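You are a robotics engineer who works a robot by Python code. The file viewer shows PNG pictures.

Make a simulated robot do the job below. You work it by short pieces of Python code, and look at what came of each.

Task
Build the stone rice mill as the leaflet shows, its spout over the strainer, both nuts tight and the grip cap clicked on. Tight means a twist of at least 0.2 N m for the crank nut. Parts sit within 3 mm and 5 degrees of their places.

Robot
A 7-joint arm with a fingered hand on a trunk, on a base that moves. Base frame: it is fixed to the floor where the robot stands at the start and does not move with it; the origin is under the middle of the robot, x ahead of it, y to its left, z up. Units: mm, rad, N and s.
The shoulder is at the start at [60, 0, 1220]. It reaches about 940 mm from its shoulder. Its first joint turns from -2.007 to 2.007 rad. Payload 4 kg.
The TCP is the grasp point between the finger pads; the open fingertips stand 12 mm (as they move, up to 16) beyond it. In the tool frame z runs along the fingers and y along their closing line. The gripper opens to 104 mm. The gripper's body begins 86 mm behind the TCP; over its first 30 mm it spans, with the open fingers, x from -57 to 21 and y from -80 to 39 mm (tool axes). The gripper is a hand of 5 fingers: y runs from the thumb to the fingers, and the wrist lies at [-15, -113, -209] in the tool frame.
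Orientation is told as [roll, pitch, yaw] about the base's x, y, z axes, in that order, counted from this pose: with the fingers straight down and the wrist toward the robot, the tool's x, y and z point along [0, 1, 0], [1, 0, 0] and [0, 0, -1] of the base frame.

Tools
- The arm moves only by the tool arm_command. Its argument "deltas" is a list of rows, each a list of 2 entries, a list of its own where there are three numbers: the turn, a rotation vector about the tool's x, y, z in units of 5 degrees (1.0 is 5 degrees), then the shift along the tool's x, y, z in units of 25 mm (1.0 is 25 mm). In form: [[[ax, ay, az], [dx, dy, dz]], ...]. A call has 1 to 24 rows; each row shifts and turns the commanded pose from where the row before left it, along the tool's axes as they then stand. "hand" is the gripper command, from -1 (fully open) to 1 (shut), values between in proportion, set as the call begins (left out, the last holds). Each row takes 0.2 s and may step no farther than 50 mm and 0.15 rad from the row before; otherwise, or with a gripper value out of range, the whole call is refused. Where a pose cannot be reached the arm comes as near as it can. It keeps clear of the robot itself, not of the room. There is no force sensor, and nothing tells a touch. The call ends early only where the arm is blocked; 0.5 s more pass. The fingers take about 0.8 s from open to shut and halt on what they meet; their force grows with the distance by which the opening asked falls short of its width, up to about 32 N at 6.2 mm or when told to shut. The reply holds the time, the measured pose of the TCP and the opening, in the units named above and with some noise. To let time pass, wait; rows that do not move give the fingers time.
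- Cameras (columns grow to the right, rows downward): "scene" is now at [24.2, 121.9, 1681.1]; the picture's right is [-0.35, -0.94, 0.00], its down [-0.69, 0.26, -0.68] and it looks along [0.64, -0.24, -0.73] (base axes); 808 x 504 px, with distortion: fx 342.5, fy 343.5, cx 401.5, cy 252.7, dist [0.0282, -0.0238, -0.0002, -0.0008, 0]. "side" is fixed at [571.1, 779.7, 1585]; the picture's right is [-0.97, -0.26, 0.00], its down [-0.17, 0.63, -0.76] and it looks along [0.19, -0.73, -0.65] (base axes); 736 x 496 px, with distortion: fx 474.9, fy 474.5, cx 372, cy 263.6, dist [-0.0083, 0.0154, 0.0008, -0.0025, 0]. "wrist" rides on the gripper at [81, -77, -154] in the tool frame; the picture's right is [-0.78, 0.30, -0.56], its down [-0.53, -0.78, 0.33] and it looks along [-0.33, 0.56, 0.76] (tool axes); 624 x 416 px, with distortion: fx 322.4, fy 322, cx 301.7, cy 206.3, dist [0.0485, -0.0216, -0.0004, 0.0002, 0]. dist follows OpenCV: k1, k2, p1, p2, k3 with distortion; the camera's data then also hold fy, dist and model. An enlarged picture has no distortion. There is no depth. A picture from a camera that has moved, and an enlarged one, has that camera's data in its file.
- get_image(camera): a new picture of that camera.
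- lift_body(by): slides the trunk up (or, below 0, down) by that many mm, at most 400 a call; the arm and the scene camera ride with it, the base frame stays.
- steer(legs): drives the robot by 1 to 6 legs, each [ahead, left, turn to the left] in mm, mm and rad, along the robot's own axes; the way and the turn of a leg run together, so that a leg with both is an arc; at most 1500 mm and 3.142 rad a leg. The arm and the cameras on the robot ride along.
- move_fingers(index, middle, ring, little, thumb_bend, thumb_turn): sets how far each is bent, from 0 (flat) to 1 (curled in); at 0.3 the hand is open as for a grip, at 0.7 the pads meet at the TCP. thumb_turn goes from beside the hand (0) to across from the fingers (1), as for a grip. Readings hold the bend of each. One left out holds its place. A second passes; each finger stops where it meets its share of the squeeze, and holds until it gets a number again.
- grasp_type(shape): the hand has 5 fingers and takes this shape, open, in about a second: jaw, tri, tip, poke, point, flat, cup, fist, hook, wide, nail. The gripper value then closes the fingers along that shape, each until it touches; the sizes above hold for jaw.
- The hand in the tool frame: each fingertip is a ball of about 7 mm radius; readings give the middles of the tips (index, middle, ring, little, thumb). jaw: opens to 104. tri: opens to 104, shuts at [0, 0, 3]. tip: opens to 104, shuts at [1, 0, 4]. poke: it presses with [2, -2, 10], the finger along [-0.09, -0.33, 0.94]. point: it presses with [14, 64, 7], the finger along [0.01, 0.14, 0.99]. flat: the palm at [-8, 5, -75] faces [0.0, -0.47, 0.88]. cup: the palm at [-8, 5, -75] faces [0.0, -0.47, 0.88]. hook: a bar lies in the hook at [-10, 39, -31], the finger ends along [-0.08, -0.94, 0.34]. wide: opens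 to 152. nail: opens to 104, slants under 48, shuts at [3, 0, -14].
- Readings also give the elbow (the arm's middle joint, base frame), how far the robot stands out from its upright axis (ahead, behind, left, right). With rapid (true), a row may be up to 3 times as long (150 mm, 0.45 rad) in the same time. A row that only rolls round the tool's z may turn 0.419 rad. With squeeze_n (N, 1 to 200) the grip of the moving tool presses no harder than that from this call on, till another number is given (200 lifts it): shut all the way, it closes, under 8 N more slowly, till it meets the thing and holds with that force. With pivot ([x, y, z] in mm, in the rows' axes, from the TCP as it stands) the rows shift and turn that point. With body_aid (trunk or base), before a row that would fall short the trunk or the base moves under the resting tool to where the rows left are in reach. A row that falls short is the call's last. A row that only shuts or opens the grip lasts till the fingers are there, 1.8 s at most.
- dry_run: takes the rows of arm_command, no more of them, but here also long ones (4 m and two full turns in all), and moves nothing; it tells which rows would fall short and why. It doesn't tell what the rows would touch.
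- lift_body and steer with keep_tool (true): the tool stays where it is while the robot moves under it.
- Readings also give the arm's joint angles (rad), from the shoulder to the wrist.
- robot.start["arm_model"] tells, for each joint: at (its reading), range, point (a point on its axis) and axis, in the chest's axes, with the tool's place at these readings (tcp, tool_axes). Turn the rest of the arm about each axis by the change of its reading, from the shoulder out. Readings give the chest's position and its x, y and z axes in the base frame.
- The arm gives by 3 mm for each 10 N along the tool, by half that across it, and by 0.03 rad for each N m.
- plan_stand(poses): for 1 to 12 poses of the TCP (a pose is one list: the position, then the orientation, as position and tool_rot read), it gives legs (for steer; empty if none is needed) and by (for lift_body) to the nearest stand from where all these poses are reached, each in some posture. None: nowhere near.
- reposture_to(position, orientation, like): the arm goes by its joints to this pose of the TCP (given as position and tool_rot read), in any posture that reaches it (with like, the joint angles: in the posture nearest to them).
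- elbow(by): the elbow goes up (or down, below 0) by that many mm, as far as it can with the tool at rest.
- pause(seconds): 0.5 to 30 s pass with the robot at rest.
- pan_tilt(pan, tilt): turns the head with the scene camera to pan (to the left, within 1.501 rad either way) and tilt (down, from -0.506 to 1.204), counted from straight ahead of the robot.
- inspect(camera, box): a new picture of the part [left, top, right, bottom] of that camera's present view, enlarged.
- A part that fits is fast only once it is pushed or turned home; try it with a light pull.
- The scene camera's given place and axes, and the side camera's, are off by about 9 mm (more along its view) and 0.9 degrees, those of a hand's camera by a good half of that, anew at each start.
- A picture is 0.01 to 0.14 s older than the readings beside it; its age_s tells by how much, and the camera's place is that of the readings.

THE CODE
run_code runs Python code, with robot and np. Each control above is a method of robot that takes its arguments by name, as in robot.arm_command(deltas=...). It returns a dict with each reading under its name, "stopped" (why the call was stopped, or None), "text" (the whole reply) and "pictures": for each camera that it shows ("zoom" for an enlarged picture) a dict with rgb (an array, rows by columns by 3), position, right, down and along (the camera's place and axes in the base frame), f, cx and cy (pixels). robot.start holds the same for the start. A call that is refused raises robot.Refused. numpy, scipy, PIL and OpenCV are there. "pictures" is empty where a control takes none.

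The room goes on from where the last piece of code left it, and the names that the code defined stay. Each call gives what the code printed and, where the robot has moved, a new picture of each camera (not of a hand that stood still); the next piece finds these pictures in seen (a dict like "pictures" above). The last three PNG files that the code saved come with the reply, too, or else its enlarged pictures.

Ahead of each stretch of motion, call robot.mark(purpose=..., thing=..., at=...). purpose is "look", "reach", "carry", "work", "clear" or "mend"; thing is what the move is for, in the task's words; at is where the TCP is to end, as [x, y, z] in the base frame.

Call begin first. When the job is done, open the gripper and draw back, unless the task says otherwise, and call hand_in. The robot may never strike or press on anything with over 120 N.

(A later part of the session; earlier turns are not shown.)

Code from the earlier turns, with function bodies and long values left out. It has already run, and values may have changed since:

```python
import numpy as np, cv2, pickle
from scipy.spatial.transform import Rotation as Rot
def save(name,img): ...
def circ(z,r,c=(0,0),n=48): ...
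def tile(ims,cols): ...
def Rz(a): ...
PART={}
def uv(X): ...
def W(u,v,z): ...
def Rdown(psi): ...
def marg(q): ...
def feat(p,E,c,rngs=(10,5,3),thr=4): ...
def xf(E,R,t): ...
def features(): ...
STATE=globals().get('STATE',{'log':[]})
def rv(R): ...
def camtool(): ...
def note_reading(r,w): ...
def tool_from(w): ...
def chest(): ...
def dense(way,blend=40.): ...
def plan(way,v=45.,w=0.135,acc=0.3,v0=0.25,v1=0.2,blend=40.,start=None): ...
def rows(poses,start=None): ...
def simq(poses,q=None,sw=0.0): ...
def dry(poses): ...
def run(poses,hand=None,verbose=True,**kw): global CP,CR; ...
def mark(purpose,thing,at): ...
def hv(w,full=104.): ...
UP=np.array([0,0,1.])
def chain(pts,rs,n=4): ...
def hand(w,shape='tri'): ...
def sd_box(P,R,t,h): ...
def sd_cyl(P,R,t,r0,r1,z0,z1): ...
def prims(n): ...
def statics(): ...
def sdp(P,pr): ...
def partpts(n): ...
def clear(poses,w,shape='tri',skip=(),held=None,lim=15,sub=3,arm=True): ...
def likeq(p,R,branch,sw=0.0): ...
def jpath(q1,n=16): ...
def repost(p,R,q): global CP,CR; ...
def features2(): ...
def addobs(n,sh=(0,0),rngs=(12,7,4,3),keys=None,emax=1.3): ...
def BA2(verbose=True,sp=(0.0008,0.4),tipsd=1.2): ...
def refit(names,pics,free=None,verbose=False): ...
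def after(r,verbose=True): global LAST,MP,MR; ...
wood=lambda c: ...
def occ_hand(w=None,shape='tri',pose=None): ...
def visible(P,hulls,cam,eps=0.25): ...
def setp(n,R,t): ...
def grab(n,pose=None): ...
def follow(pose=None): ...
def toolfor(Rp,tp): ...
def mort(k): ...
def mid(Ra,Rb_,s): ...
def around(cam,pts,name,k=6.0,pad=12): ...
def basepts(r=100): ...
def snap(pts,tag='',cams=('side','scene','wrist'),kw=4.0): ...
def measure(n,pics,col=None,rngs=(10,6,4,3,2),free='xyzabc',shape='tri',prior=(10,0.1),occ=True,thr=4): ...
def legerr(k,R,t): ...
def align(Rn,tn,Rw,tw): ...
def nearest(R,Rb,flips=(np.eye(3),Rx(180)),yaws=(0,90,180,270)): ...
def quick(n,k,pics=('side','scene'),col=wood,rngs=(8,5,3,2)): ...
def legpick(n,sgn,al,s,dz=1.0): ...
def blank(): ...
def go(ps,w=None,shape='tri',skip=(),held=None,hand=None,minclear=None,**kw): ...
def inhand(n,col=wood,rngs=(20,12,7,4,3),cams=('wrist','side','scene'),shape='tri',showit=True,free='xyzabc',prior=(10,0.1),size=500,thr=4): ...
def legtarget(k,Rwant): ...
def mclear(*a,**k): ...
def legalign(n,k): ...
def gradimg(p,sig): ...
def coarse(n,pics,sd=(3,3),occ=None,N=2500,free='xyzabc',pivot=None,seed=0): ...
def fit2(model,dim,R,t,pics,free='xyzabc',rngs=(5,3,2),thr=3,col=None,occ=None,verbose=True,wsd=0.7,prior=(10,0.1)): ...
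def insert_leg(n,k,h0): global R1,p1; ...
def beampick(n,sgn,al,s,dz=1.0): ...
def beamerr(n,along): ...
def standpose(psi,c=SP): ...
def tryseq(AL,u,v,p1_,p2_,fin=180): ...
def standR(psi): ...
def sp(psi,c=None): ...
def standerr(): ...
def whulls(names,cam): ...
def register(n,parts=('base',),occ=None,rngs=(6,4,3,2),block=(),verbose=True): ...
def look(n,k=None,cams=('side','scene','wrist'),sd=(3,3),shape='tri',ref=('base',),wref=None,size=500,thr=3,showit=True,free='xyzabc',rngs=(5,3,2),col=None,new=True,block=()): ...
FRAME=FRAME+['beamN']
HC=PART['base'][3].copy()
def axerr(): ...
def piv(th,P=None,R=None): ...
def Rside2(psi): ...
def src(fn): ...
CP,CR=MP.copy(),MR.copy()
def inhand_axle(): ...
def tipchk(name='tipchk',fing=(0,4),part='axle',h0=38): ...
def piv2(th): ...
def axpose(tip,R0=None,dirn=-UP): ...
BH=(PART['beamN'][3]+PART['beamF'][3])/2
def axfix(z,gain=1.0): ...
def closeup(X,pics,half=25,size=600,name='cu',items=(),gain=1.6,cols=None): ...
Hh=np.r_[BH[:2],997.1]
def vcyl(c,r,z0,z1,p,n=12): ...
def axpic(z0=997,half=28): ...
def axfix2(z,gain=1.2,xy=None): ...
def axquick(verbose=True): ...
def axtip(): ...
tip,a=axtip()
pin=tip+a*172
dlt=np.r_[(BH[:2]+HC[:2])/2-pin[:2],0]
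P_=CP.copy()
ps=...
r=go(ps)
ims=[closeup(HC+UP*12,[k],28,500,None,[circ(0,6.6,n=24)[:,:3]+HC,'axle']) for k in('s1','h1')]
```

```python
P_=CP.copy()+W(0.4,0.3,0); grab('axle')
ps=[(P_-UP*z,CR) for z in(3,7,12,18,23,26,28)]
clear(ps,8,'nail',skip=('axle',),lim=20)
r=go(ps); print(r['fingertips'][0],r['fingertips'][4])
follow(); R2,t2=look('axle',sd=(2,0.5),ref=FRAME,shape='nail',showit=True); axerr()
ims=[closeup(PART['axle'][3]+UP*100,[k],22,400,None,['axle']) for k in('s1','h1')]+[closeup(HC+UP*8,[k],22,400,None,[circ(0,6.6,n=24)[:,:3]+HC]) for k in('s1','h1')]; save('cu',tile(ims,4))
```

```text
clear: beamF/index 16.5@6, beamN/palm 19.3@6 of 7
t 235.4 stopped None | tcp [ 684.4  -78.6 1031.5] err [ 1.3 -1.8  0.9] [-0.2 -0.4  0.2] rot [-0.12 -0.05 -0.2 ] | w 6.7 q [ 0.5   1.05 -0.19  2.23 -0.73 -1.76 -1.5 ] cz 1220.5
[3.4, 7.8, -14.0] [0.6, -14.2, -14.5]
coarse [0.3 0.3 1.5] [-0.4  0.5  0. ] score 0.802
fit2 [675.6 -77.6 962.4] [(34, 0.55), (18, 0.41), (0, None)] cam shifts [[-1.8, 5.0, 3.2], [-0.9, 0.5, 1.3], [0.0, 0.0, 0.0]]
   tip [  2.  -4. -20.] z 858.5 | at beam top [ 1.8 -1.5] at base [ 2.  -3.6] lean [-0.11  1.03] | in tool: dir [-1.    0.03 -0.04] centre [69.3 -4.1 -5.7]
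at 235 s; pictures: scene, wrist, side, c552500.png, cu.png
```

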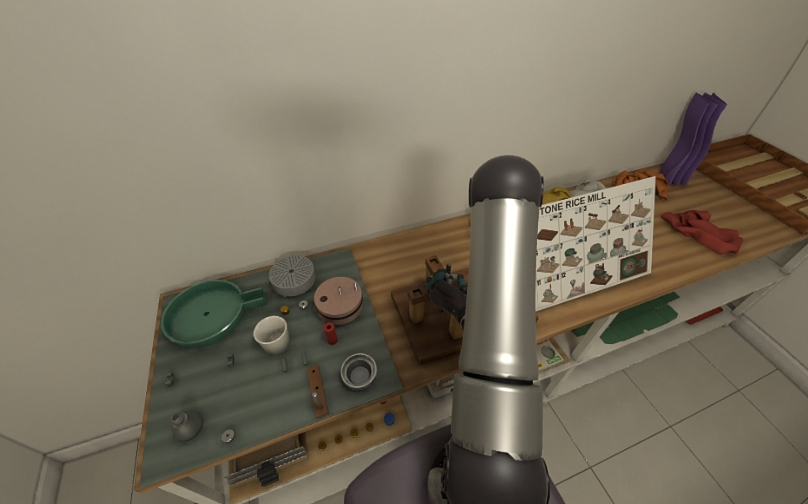

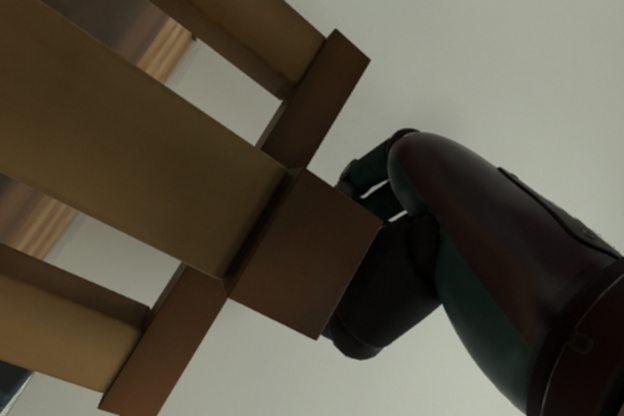

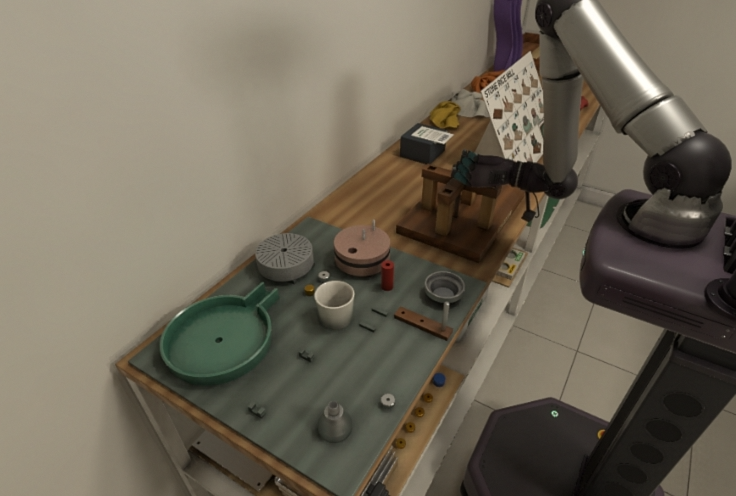

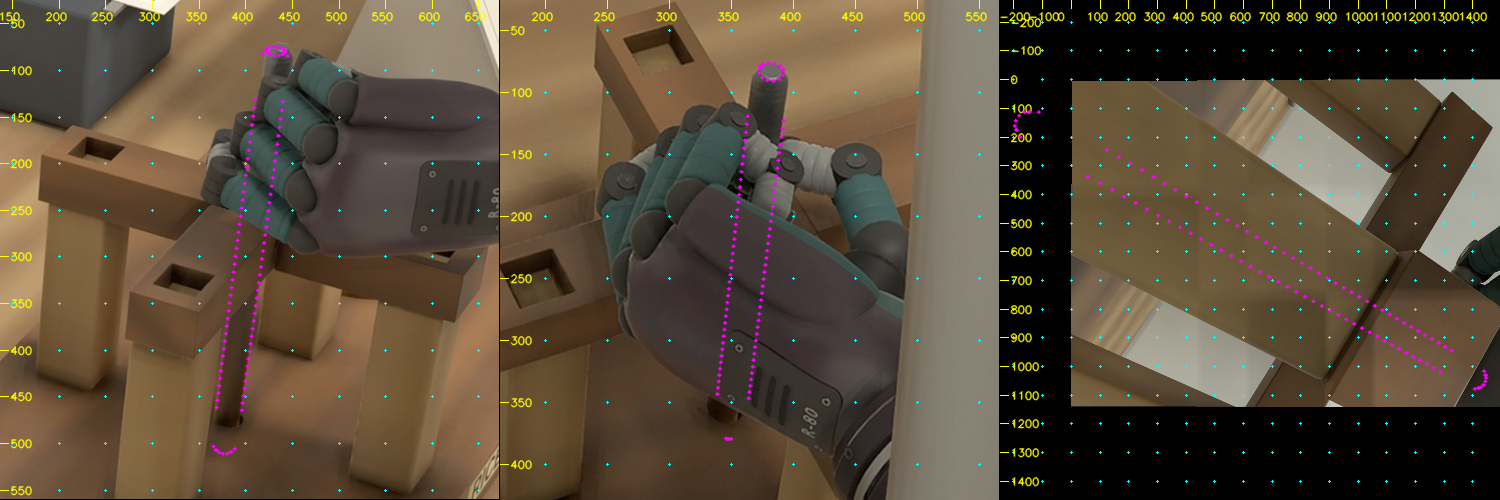

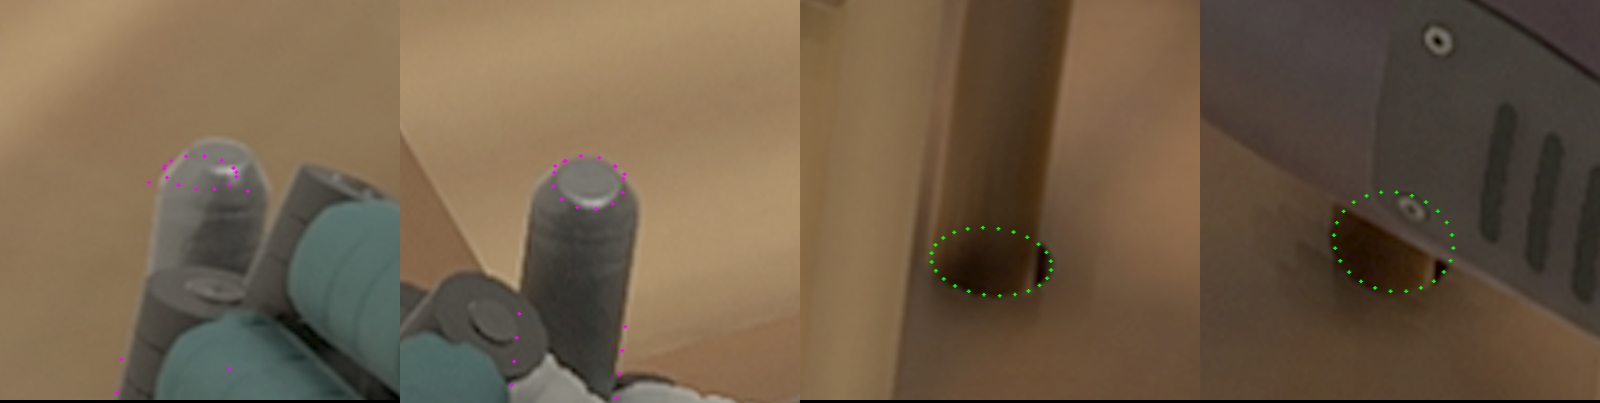

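```python
STATE['held']=None; setp('axle',np.eye(3),np.r_[HC[:2],858.5+104.2])
RC=PART['base'][3]+PART['base'][2]@np.array([0,-169.7,0]); print('ring',uv(RC))
m,d,Rc_,tc=PART['cup']; cuptop=tc[2]+d['h']; print(cuptop)
cR=Rdown(25); cp=np.r_[tc[:2],cuptop-9.5]
rel=[(CP,CR),(CP,CR)]
way=[(CP+UP*50-CR[:,2]*8,CR,30),(W(700,60,1130),mid(CR,cR,0.5),120),(cp+UP*110+W(-5,-30,0),cR,60),(cp+UP*45,cR)]
ps=plan(way); print(len(ps),dry(ps)[:40]); clear(ps,60,'nail',lim=20)
clear([(cp+UP*45,cR),(cp,cR)],100,'tri',lim=20)
for psi in (-20,-10,0,10,20):
    pR=Rdown(psi); pp=np.r_[RC[:2],878.4+(cp[2]-858.4)]
    print(psi,end=' '); clear([(pp+UP*120,pR),(pp,pR)],100,'tri',skip=('cup',),lim=30)
    print('   ',simq([(pp,pR)])[0])
print(simq([(cp,cR)])[0])
```

```text
ring [ 673.7  -245.14  878.5 ]
928.3316541187343
17 every row is in reach
fingertips at the 
clear: axle/middle 7.7@0, axle/ring 11.3@0, axle/thumb 12.3@2 of 17
clear: cup/index 3.8@1, cup/thumb 3.8@1, cup/ring 10.3@1, cup/middle 10.7@1, cup/little 16.5@1 of 2
-20 clear: leaflet/palm 15.9@1, leaflet/little 16.6@1 of 2
    [ 0.79  0.86 -0.    1.75 -1.33 -0.26  0.97]
-10 clear: leaflet/palm 17.7@1, leaflet/little 20.0@1 of 2
    [ 0.82  0.88 -0.    1.7  -1.62 -0.37  1.09]
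0 clear: leaflet/palm 20.2@1, leaflet/little 24.9@1 of 2
    [ 0.85  0.9  -0.    1.64  1.31  0.48 -2.01]
10 clear: leaflet/palm 20.1@1, leaflet/little 29.7@1 of 2
    [ 0.87  0.93 -0.    1.57  1.16  0.6  -2.01]
20 clear: leaflet/palm 18.6@1 of 2
    [ 0.88  0.96 -0.    1.5   1.03  0.72 -2.03]
[-0.49  0.93  0.    1.68  0.33 -0.12 -0.28]
at 235 s; pictures: scene, wrist, side
```

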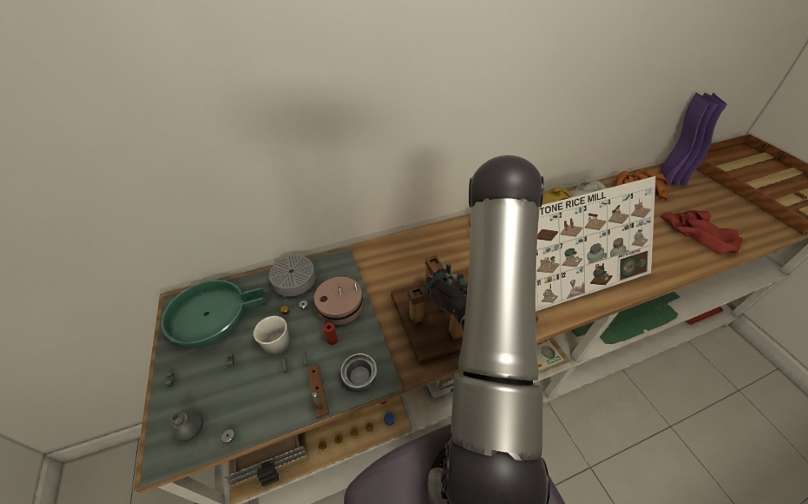

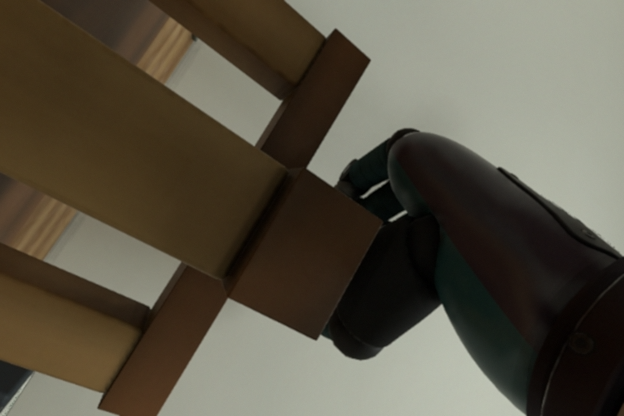

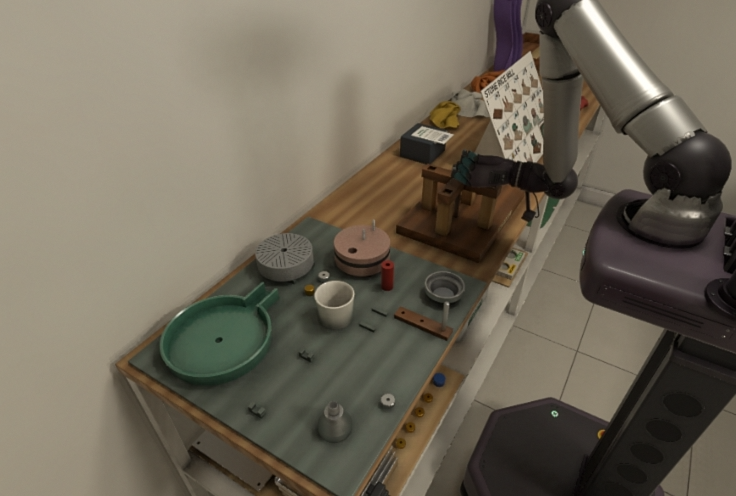

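```python
cR=Rdown(42); print(simq([(cp,cR)])[0])
way=[(CP+UP*50-CR[:,2]*8,CR,30),(W(700,60,1130),mid(CR,cR,0.5),120),(cp+UP*110+W(-5,-30,0),cR,60),(cp+UP*40,cR)]
ps=plan(way); pR=Rdown(0); pp=np.r_[RC[:2],878.4+(cp[2]-858.4)]
car=plan([(cp+UP*150+W(-40,-40,0),cR,100),(W(560,50,1150),mid(cR,pR,.5),150),(pp+UP*190+W(-30,20,0),pR,80),(pp,pR)],start=(cp,cR))
tx=dry(ps[1::2]+[(cp,cR)]+car[1::2]); print(tx[:200])
assert tx.startswith('every')
mark('clear','axle',way[0][0]); r=run([(CP,CR)],hand=hv(56,104),squeeze_n=200)
mark('reach','cup',cp); r=go(ps)
r=robot.grasp_type(shape='tri'); after(r); print(r['fingertips'])
R2,t2=look('cup',sd=None,ref=None,free='xy'); print(MR.T@(t2-MP))
```

```text
[-0.42  0.94  0.    1.65 -1.19 -0.19  0.94]
every row is in reach
fingertips at the last pose, as now bent (base frame): [[580.0, -428.0, 967.0], [567.0, -437.0, 1012.0], [560.0, -453.0, 1018.0], [555.0, -463.0, 1024.0], [558.0, -425.0, 968.0]]
t 237.1 stopped None | tcp [ 683.5  -78.8 1029.3] err [ 0.4 -2.  -1.3] [ 0.2 -0.6 -0.8] rot [-0.15 -0.08 -0.08] | w 55.4 q [ 0.5   1.06 -0.19  2.23 -0.73 -1.76 -1.5 ] cz 1220.4
t 241.7 stopped None | tcp [746.  374.5 955. ] err [ 2.2  2.2 -3.8] [ 1.7  2.4 -3.8] rot [-0.24 -0.26  0.07] | w 55.4 q [-0.2   0.88  0.3   1.67 -0.24  0.   -0.16] cz 1220.3
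t 242.6 stopped None | tcp [746.  374.3 955. ] err [ 2.2  2.1 -3.8] [ 1.8  2.3 -3.8] rot [-0.24 -0.25  0.08] | w 97.1 q [-0.2   0.88  0.3   1.67 -0.24  0.   -0.16] cz 1220.3
[[7.9, 58.1, 2.9], [-8.6, 53.0, 4.3], [-25.3, -7.4, -54.6], [-36.5, -8.2, -61.9], [0.9, -58.4, 1.9]]
fit2 [743.8 372.4 860.6] [(160, 0.24), (125, 0.22), (103, 0.2)] cam shifts [[1.6, -2.4, -2.7], [2.4, 0.9, -3.4], [-0.3, 0.1, -0.7]]
[ 0.64 -3.   94.46]
at 243 s; pictures: scene, wrist, side, c553362.png
```

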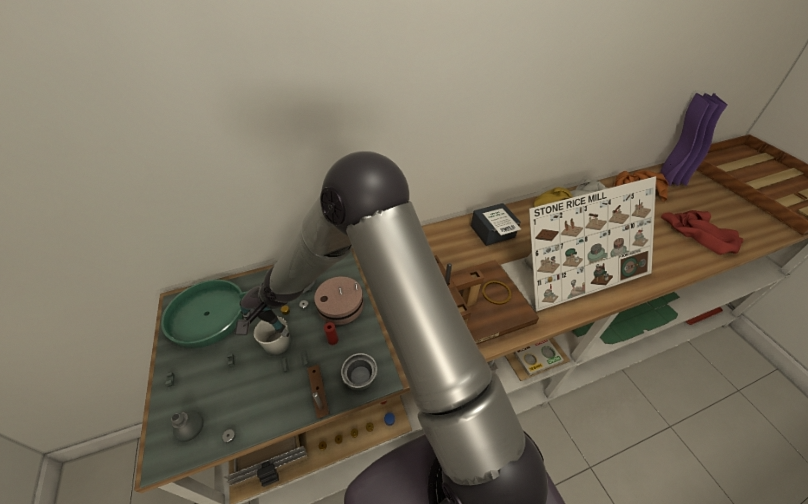

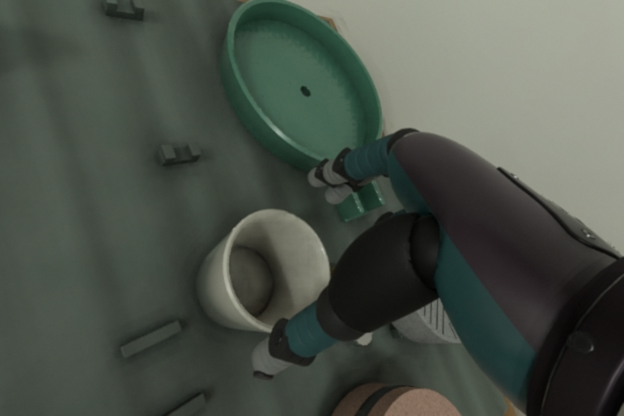

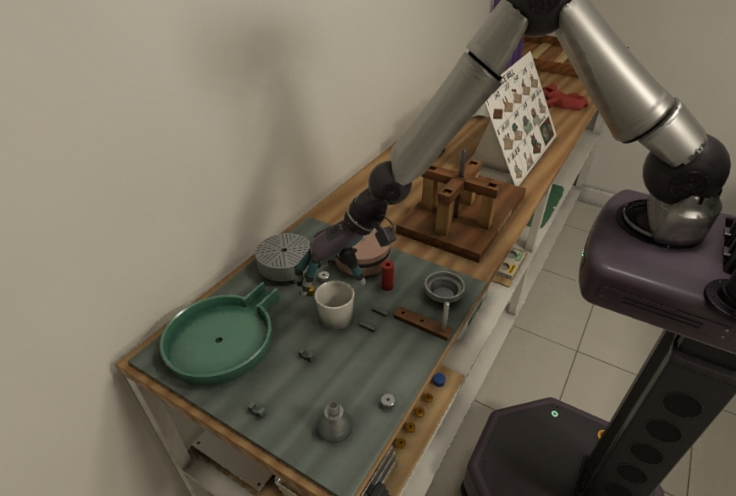

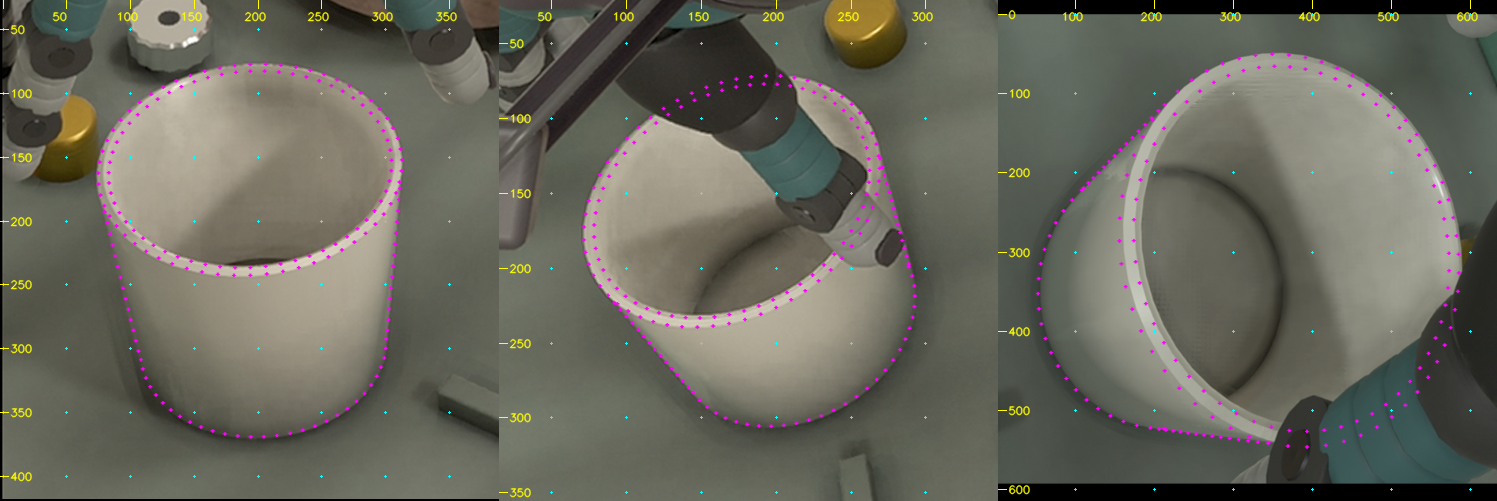

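```python
tc=PART['cup'][3]; want=np.r_[tc[:2],cuptop-5.0]
tgt=CP+(want-MP)
r=go(plan([(tgt,CR)],v=18),hand=hv(98,102))
print(r['fingertips'])
r=run([(CP,CR)],hand=1.0,squeeze_n=14); print(r['fingertips'])
R2,t2=look('cup',sd=None,ref=None,free='xyzab'); print(MR.T@(t2-MP),MR.T@R2[:,2])
```

```text
t 244.0 stopped None | tcp [742.9 370.8 923.9] err [ 1.3  0.4 -3.2] [ 2.5  1.5 -2.8] rot [-0.14 -0.26 -0.15] | w 93.4 q [-0.21  0.94  0.28  1.67 -0.24 -0.06 -0.17] cz 1220.3
[[9.2, 57.6, 2.8], [-8.9, 56.9, 3.7], [-25.3, -7.4, -54.6], [-36.5, -8.2, -61.9], [0.4, -58.3, 1.8]]
t 246.3 stopped None | tcp [742.8 370.7 923.8] err [ 1.3  0.4 -3.3] [ 2.4  1.3 -3.2] rot [-0.15 -0.25 -0.16] | w 70.6 q [-0.21  0.94  0.28  1.67 -0.24 -0.06 -0.17] cz 1220.3
[[9.3, 44.1, 4.0], [-9.1, 43.6, 4.5], [-25.1, -6.3, -59.2], [-35.7, -8.3, -64.9], [0.2, -42.6, 2.3]]
fit2 [742.9 372.2 860.2] [(126, 0.31), (118, 0.3), (73, 0.35)] cam shifts [[2.1, -2.8, -3.7], [2.0, 0.7, -2.7], [1.4, -0.5, -3.2]]
[ 1.38  0.89 63.64] [-0.01  0.   -1.  ]
at 246 s; pictures: scene, wrist, side, c553794.png
```

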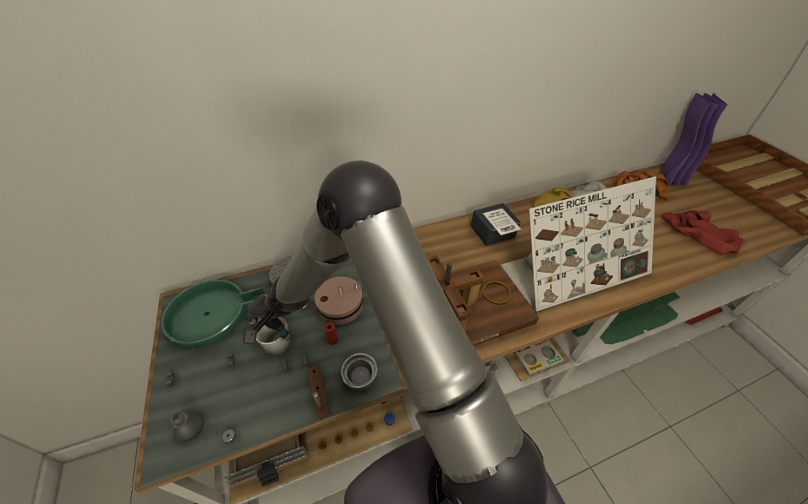

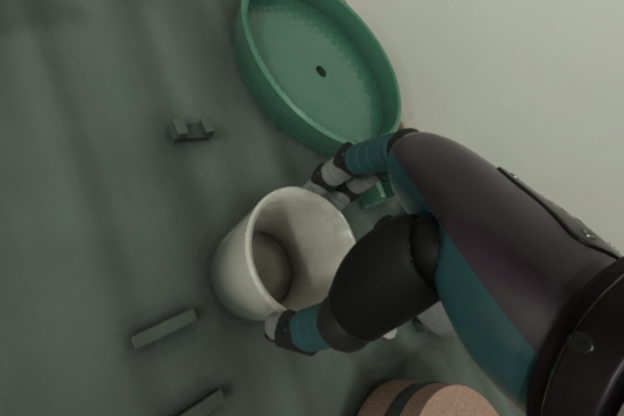

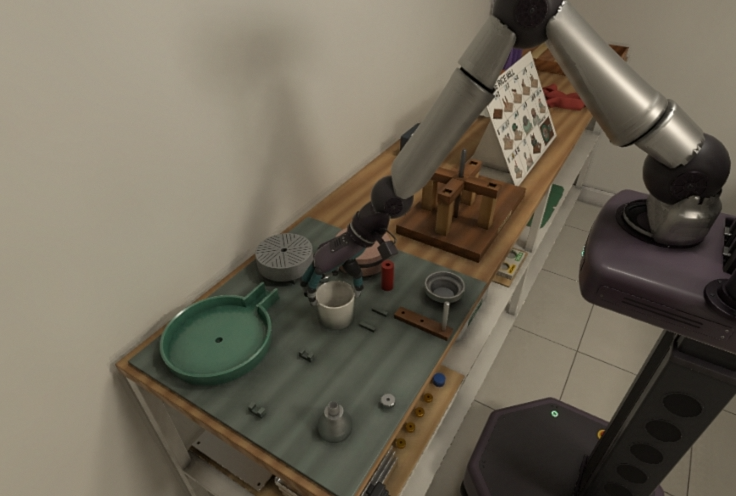

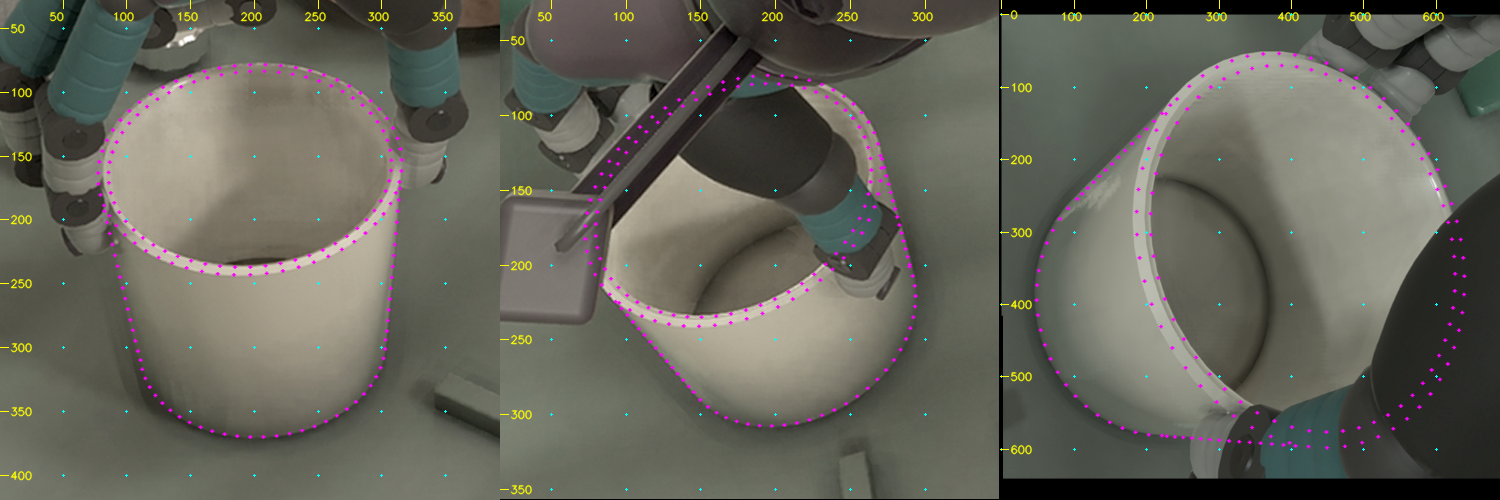

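```python
setp('cup',np.eye(3),PART['cup'][3]); grab('cup'); CUPZ=PART['cup'][3][2]-858.4
pR=Rdown(0); Rh,th_=STATE['T']; pR=Rz(-42)@MR; pp=np.r_[RC[:2],878.4+CUPZ]-pR@th_
way=[(CP+UP*110+W(-10,-10,0),CR,70),(W(610,110,1110),mid(CR,pR,.45),130),(W(610,-170,1105),mid(CR,pR,.9),70),(pp+UP*110,pR,50),(pp+UP*15,pR)]
ps=plan(way,v=42); print(len(ps)); clear(ps,72,'tri',held=('cup',(MP,MR)),lim=30)
print(dry(ps)[:60])
```

```text
23
clear: beamF/HELD 14.4@18, base/HELD 15.7@22, leaflet/palm 20.2@22, mat/HELD 20.4@0, axle/HELD 21.0@14, leaflet/little 24.1@21, table/HELD 27.2@0, leg_near/HELD 27.5@18 of 23
every row is in reach
fingertips at the last pose, as now be
at 246 s; pictures: scene, wrist, side
```

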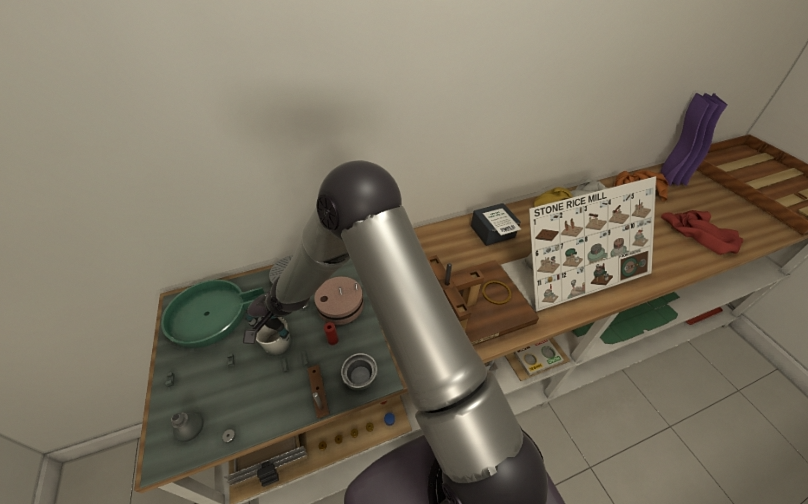

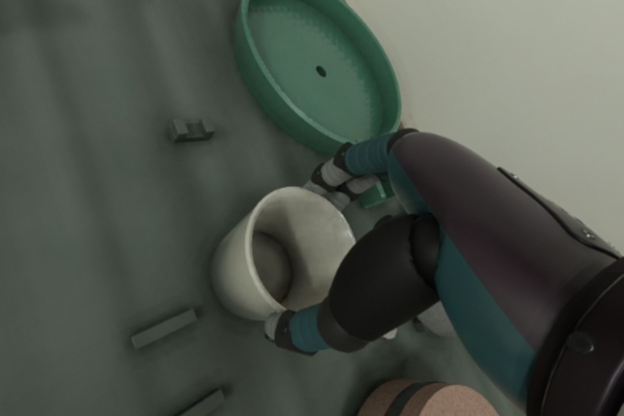

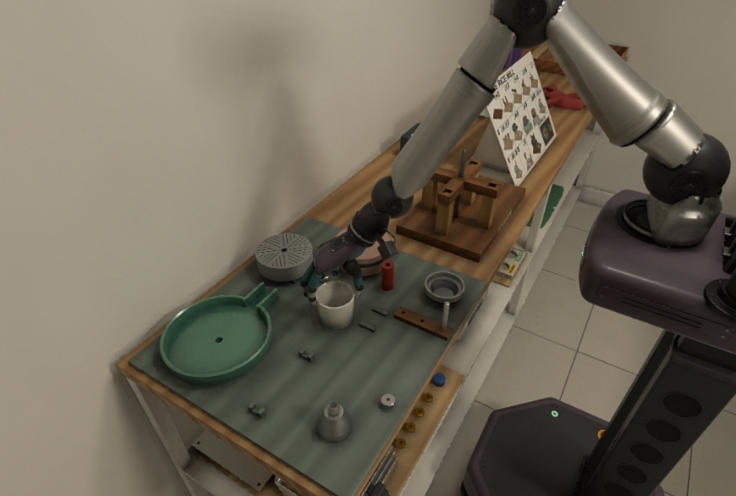

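```python
way=[(CP+UP*110+W(-10,-10,0),CR,70),(W(605,110,1110),mid(CR,pR,.45),130),(W(600,-205,1112),mid(CR,pR,.92),60),(pp+UP*105,pR,40),(pp+UP*15,pR)]
ps=plan(way,v=42); print(len(ps)); clear(ps,72,'tri',held=('cup',(MP,MR)),lim=30)
mark('carry','cup',pp); r=go(ps); print(r['fingertips'])
follow(); R2,t2=look('cup',sd=(2,2),ref=FRAME,wref=FRAME,free='xyzab',block=('axle',)); print('off',uv(t2-RC),'lean',np.degrees(uv(R2[:,2])[:2]),'in tool',MR.T@(t2-MP))
```

```text
23
clear: base/HELD 15.7@22, leaflet/palm 20.2@22, mat/HELD 21.0@0, leaflet/little 24.1@21, beamF/HELD 25.3@18, table/HELD 27.8@0, axle/HELD 29.8@14 of 23
t 252.3 stopped None | tcp [ 675.4 -245.3  955.7] err [ 2.7  0.9 -3.1] [ 3.3  2.2 -3.3] rot [-0.1  -0.02 -0.08] | w 70.6 q [ 1.34  1.    0.69  1.66 -0.14  0.21 -0.89] cz 1219.7
[[9.3, 44.1, 4.0], [-9.1, 43.6, 4.5], [-25.5, -4.1, -65.0], [-36.5, -6.2, -69.6], [0.2, -42.6, 2.3]]
reg w1 shift [-0.  -0.6 -0.2] [ 0.19 -0.06  0.11] n 142 med 0.68
coarse [1.1 2.1 1.6] [ 0.5 -0.8  0. ] score 1.493
fit2 [ 677.4 -242.1  893.7] [(79, 0.35), (99, 0.25), (93, 0.28)] cam shifts [[-0.9, 2.3, 1.3], [3.4, -2.9, -5.3], [-0.2, 0.1, 0.9]]
off [ 3.74  3.02 15.23] lean [-0.65 -0.43] in tool [ 3.6   1.91 61.93]
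at 252 s; pictures: scene, wrist, side, c554478.png
```

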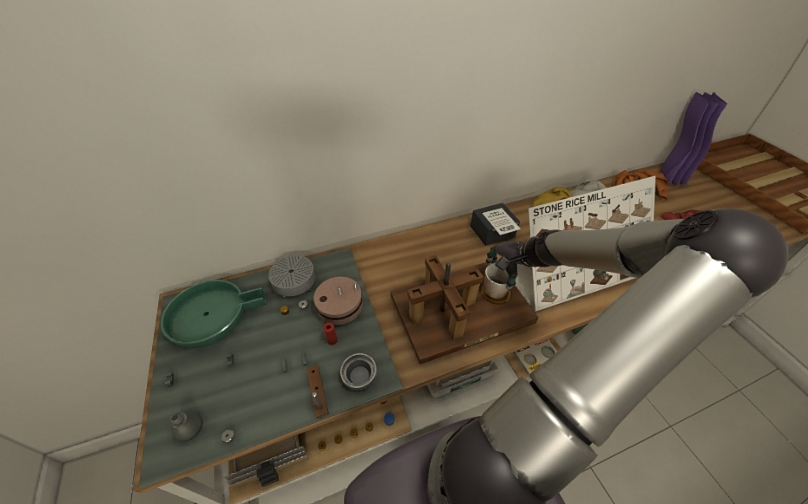

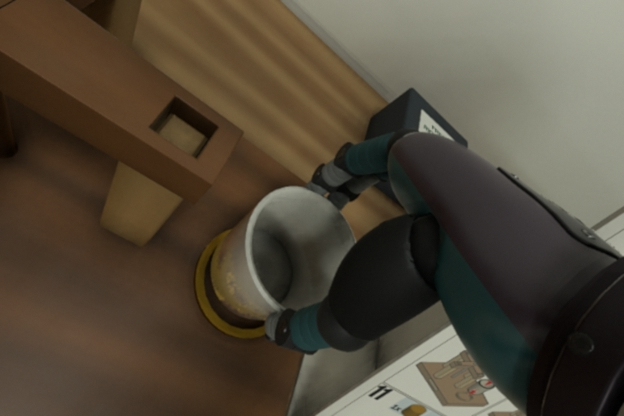

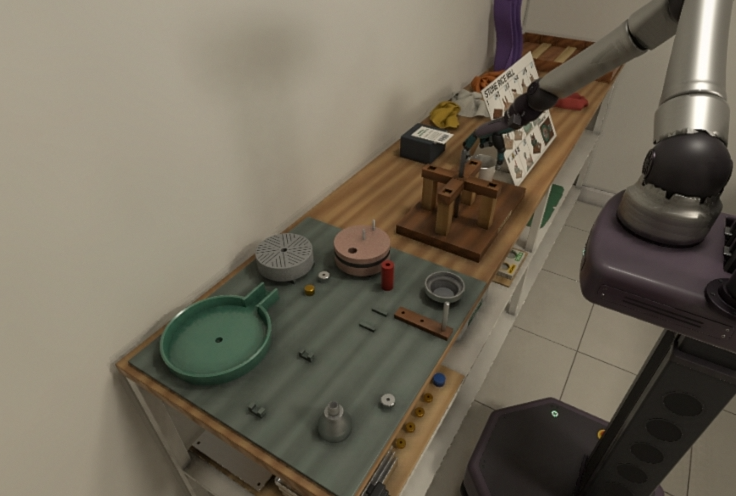

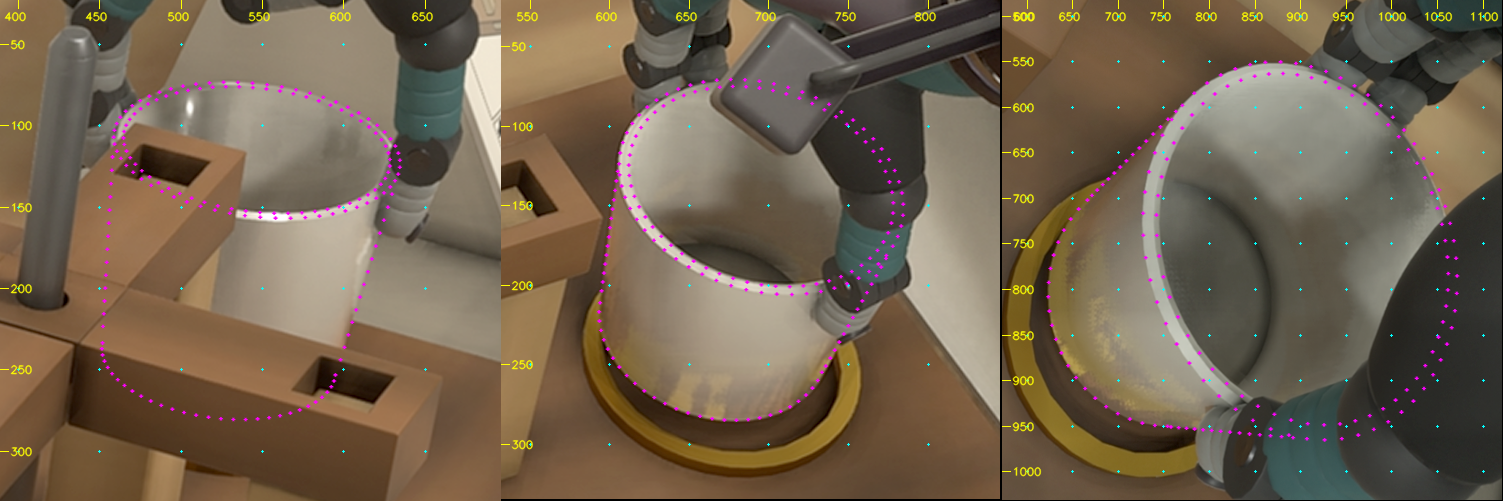

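```python
def leveled(R):
    a=R[:,2]*np.sign(R[2,2]); return Rot.from_rotvec(np.cross(a,UP)).as_matrix()@R
grab('cup'); m,d,R,t=PART['cup']
p1,R1=align(R,t,mid(R,leveled(R),0.6),RC+UP*(CUPZ+6.0)+W(0.3,0.6,0))
r=go(plan([(p1,R1)],v=6))
follow(); R2,t2=look('cup',sd=None,ref=FRAME,wref=FRAME,free='xyzab',block=('axle',),showit=False); print('off',uv(t2-RC),'lean',np.degrees(uv(R2[:,2])[:2]),'in tool',MR.T@(t2-MP))
ring=np.vstack([circ(4,38.6,n=48)[:,:3]+RC,circ(0,34.7,n=48)[:,:3]+RC])
closeup(RC+UP*15,['h1','w1'],60,750,'cu',[ring,'cup']);
```

```text
t 253.5 stopped None | tcp [ 671.7 -246.9  949.6] err [ 1.9  1.4 -1.8] [ 1.6  0.6 -1.7] rot [-0.2  -0.22 -0.1 ] | w 70.6 q [ 1.35  1.01  0.69  1.67 -0.15  0.21 -0.9 ] cz 1219.7
reg w1 shift [ 0.2 -0.1 -0.3] [ 0.18 -0.05  0.09] n 136 med 0.9
fit2 [ 672.9 -244.4  887.9] [(75, 0.41), (99, 0.28), (98, 0.32)] cam shifts [[0.0, -0.8, -0.6], [2.7, -2.2, -4.2], [-0.6, 0.4, 1.6]]
off [-0.77  0.72  9.37] lean [-0.31 -0.09] in tool [ 3.26  1.35 61.73]
at 253 s; pictures: scene, wrist, side, cu.png
```

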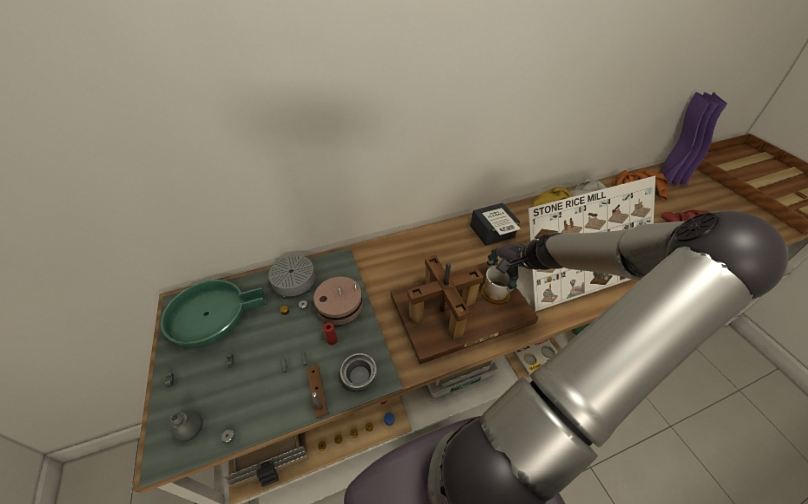

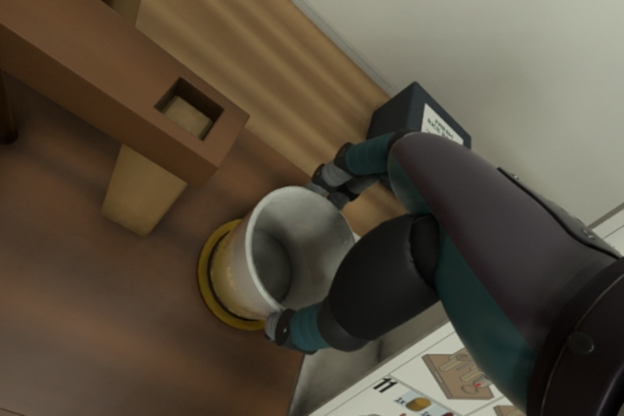

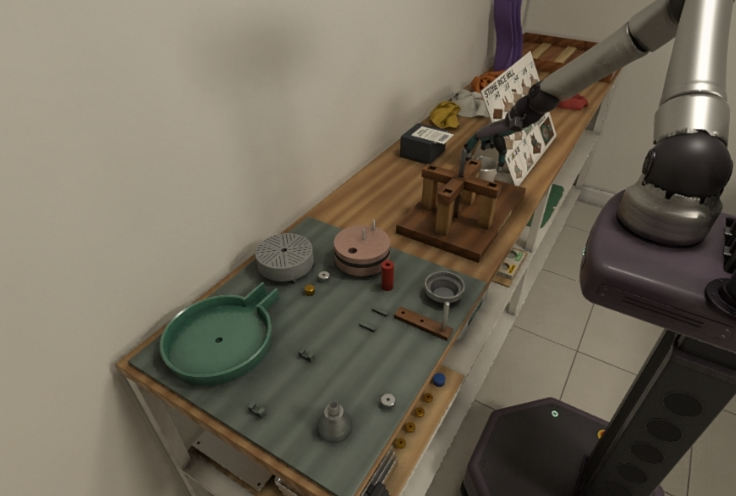

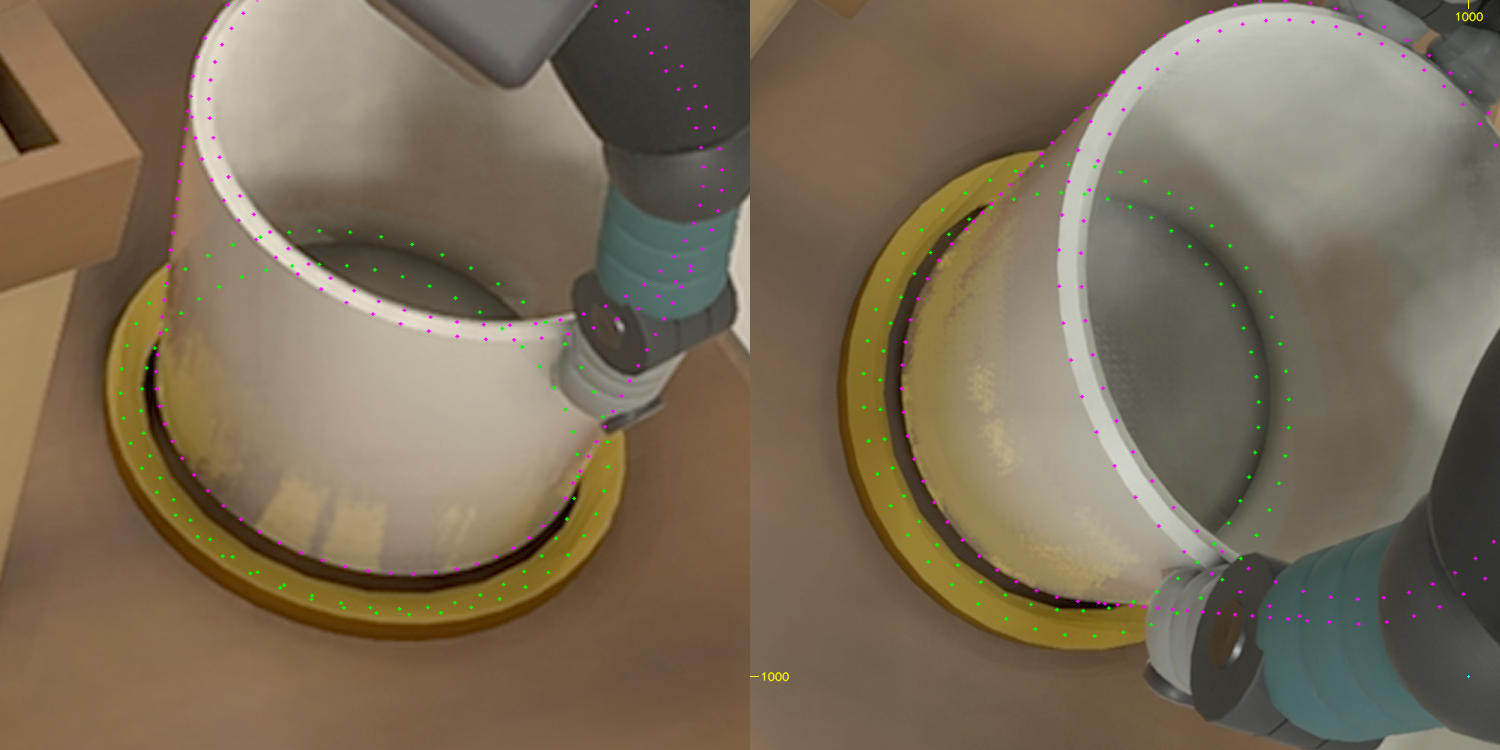

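```python
grab('cup'); P_=CP+W(0.6,-0.5,0)
r=go([(P_-UP*z,CR) for z in (2.5,6,8.5,10)]); print(r['fingertips'])
follow(); R2,t2=look('cup',sd=None,ref=FRAME,wref=FRAME,free='xyzab',block=('axle',),showit=False); print('off',uv(t2-RC),'lean',np.degrees(uv(R2[:,2])[:2]),'in tool',MR.T@(t2-MP))
a=closeup(RC+UP*15,['h1','w1'],60,500,None,['cup'])
snap(partpts('strainer'),'2',('side','scene')); b=closeup(PART['strainer'][3]-UP*12,['s2','h2'],55,500,None,['strainer']); save('cu',np.vstack([a,b]))
```

```text
t 254.5 stopped None | tcp [ 672.4 -248.5  945.1] err [2.1 0.3 3.7] [1.8 0.8 3.6] rot [-0.41 -0.2  -0.04] | w 70.2 q [ 1.34  1.02  0.68  1.66 -0.15  0.19 -0.9 ] cz 1219.8
[[9.3, 44.1, 4.0], [-9.1, 43.6, 4.5], [-25.5, -4.1, -65.0], [-36.5, -6.2, -69.6], [-0.7, -42.5, 3.4]]
reg w1 shift [-1.5  0.4 -0.1] [ 0.09 -0.08  0.11] n 131 med 0.66
fit2 [ 674.2 -246.3  881.8] [(72, 0.41), (103, 0.5), (71, 0.4)] cam shifts [[-2.0, 7.2, 4.4], [4.6, -4.3, -7.5], [-0.1, -0.3, -0.8]]
off [ 0.52 -1.19  3.28] lean [-0.85  0.11] in tool [ 3.24  1.95 63.29]
at 254 s; pictures: scene, wrist, side, cu.png
```

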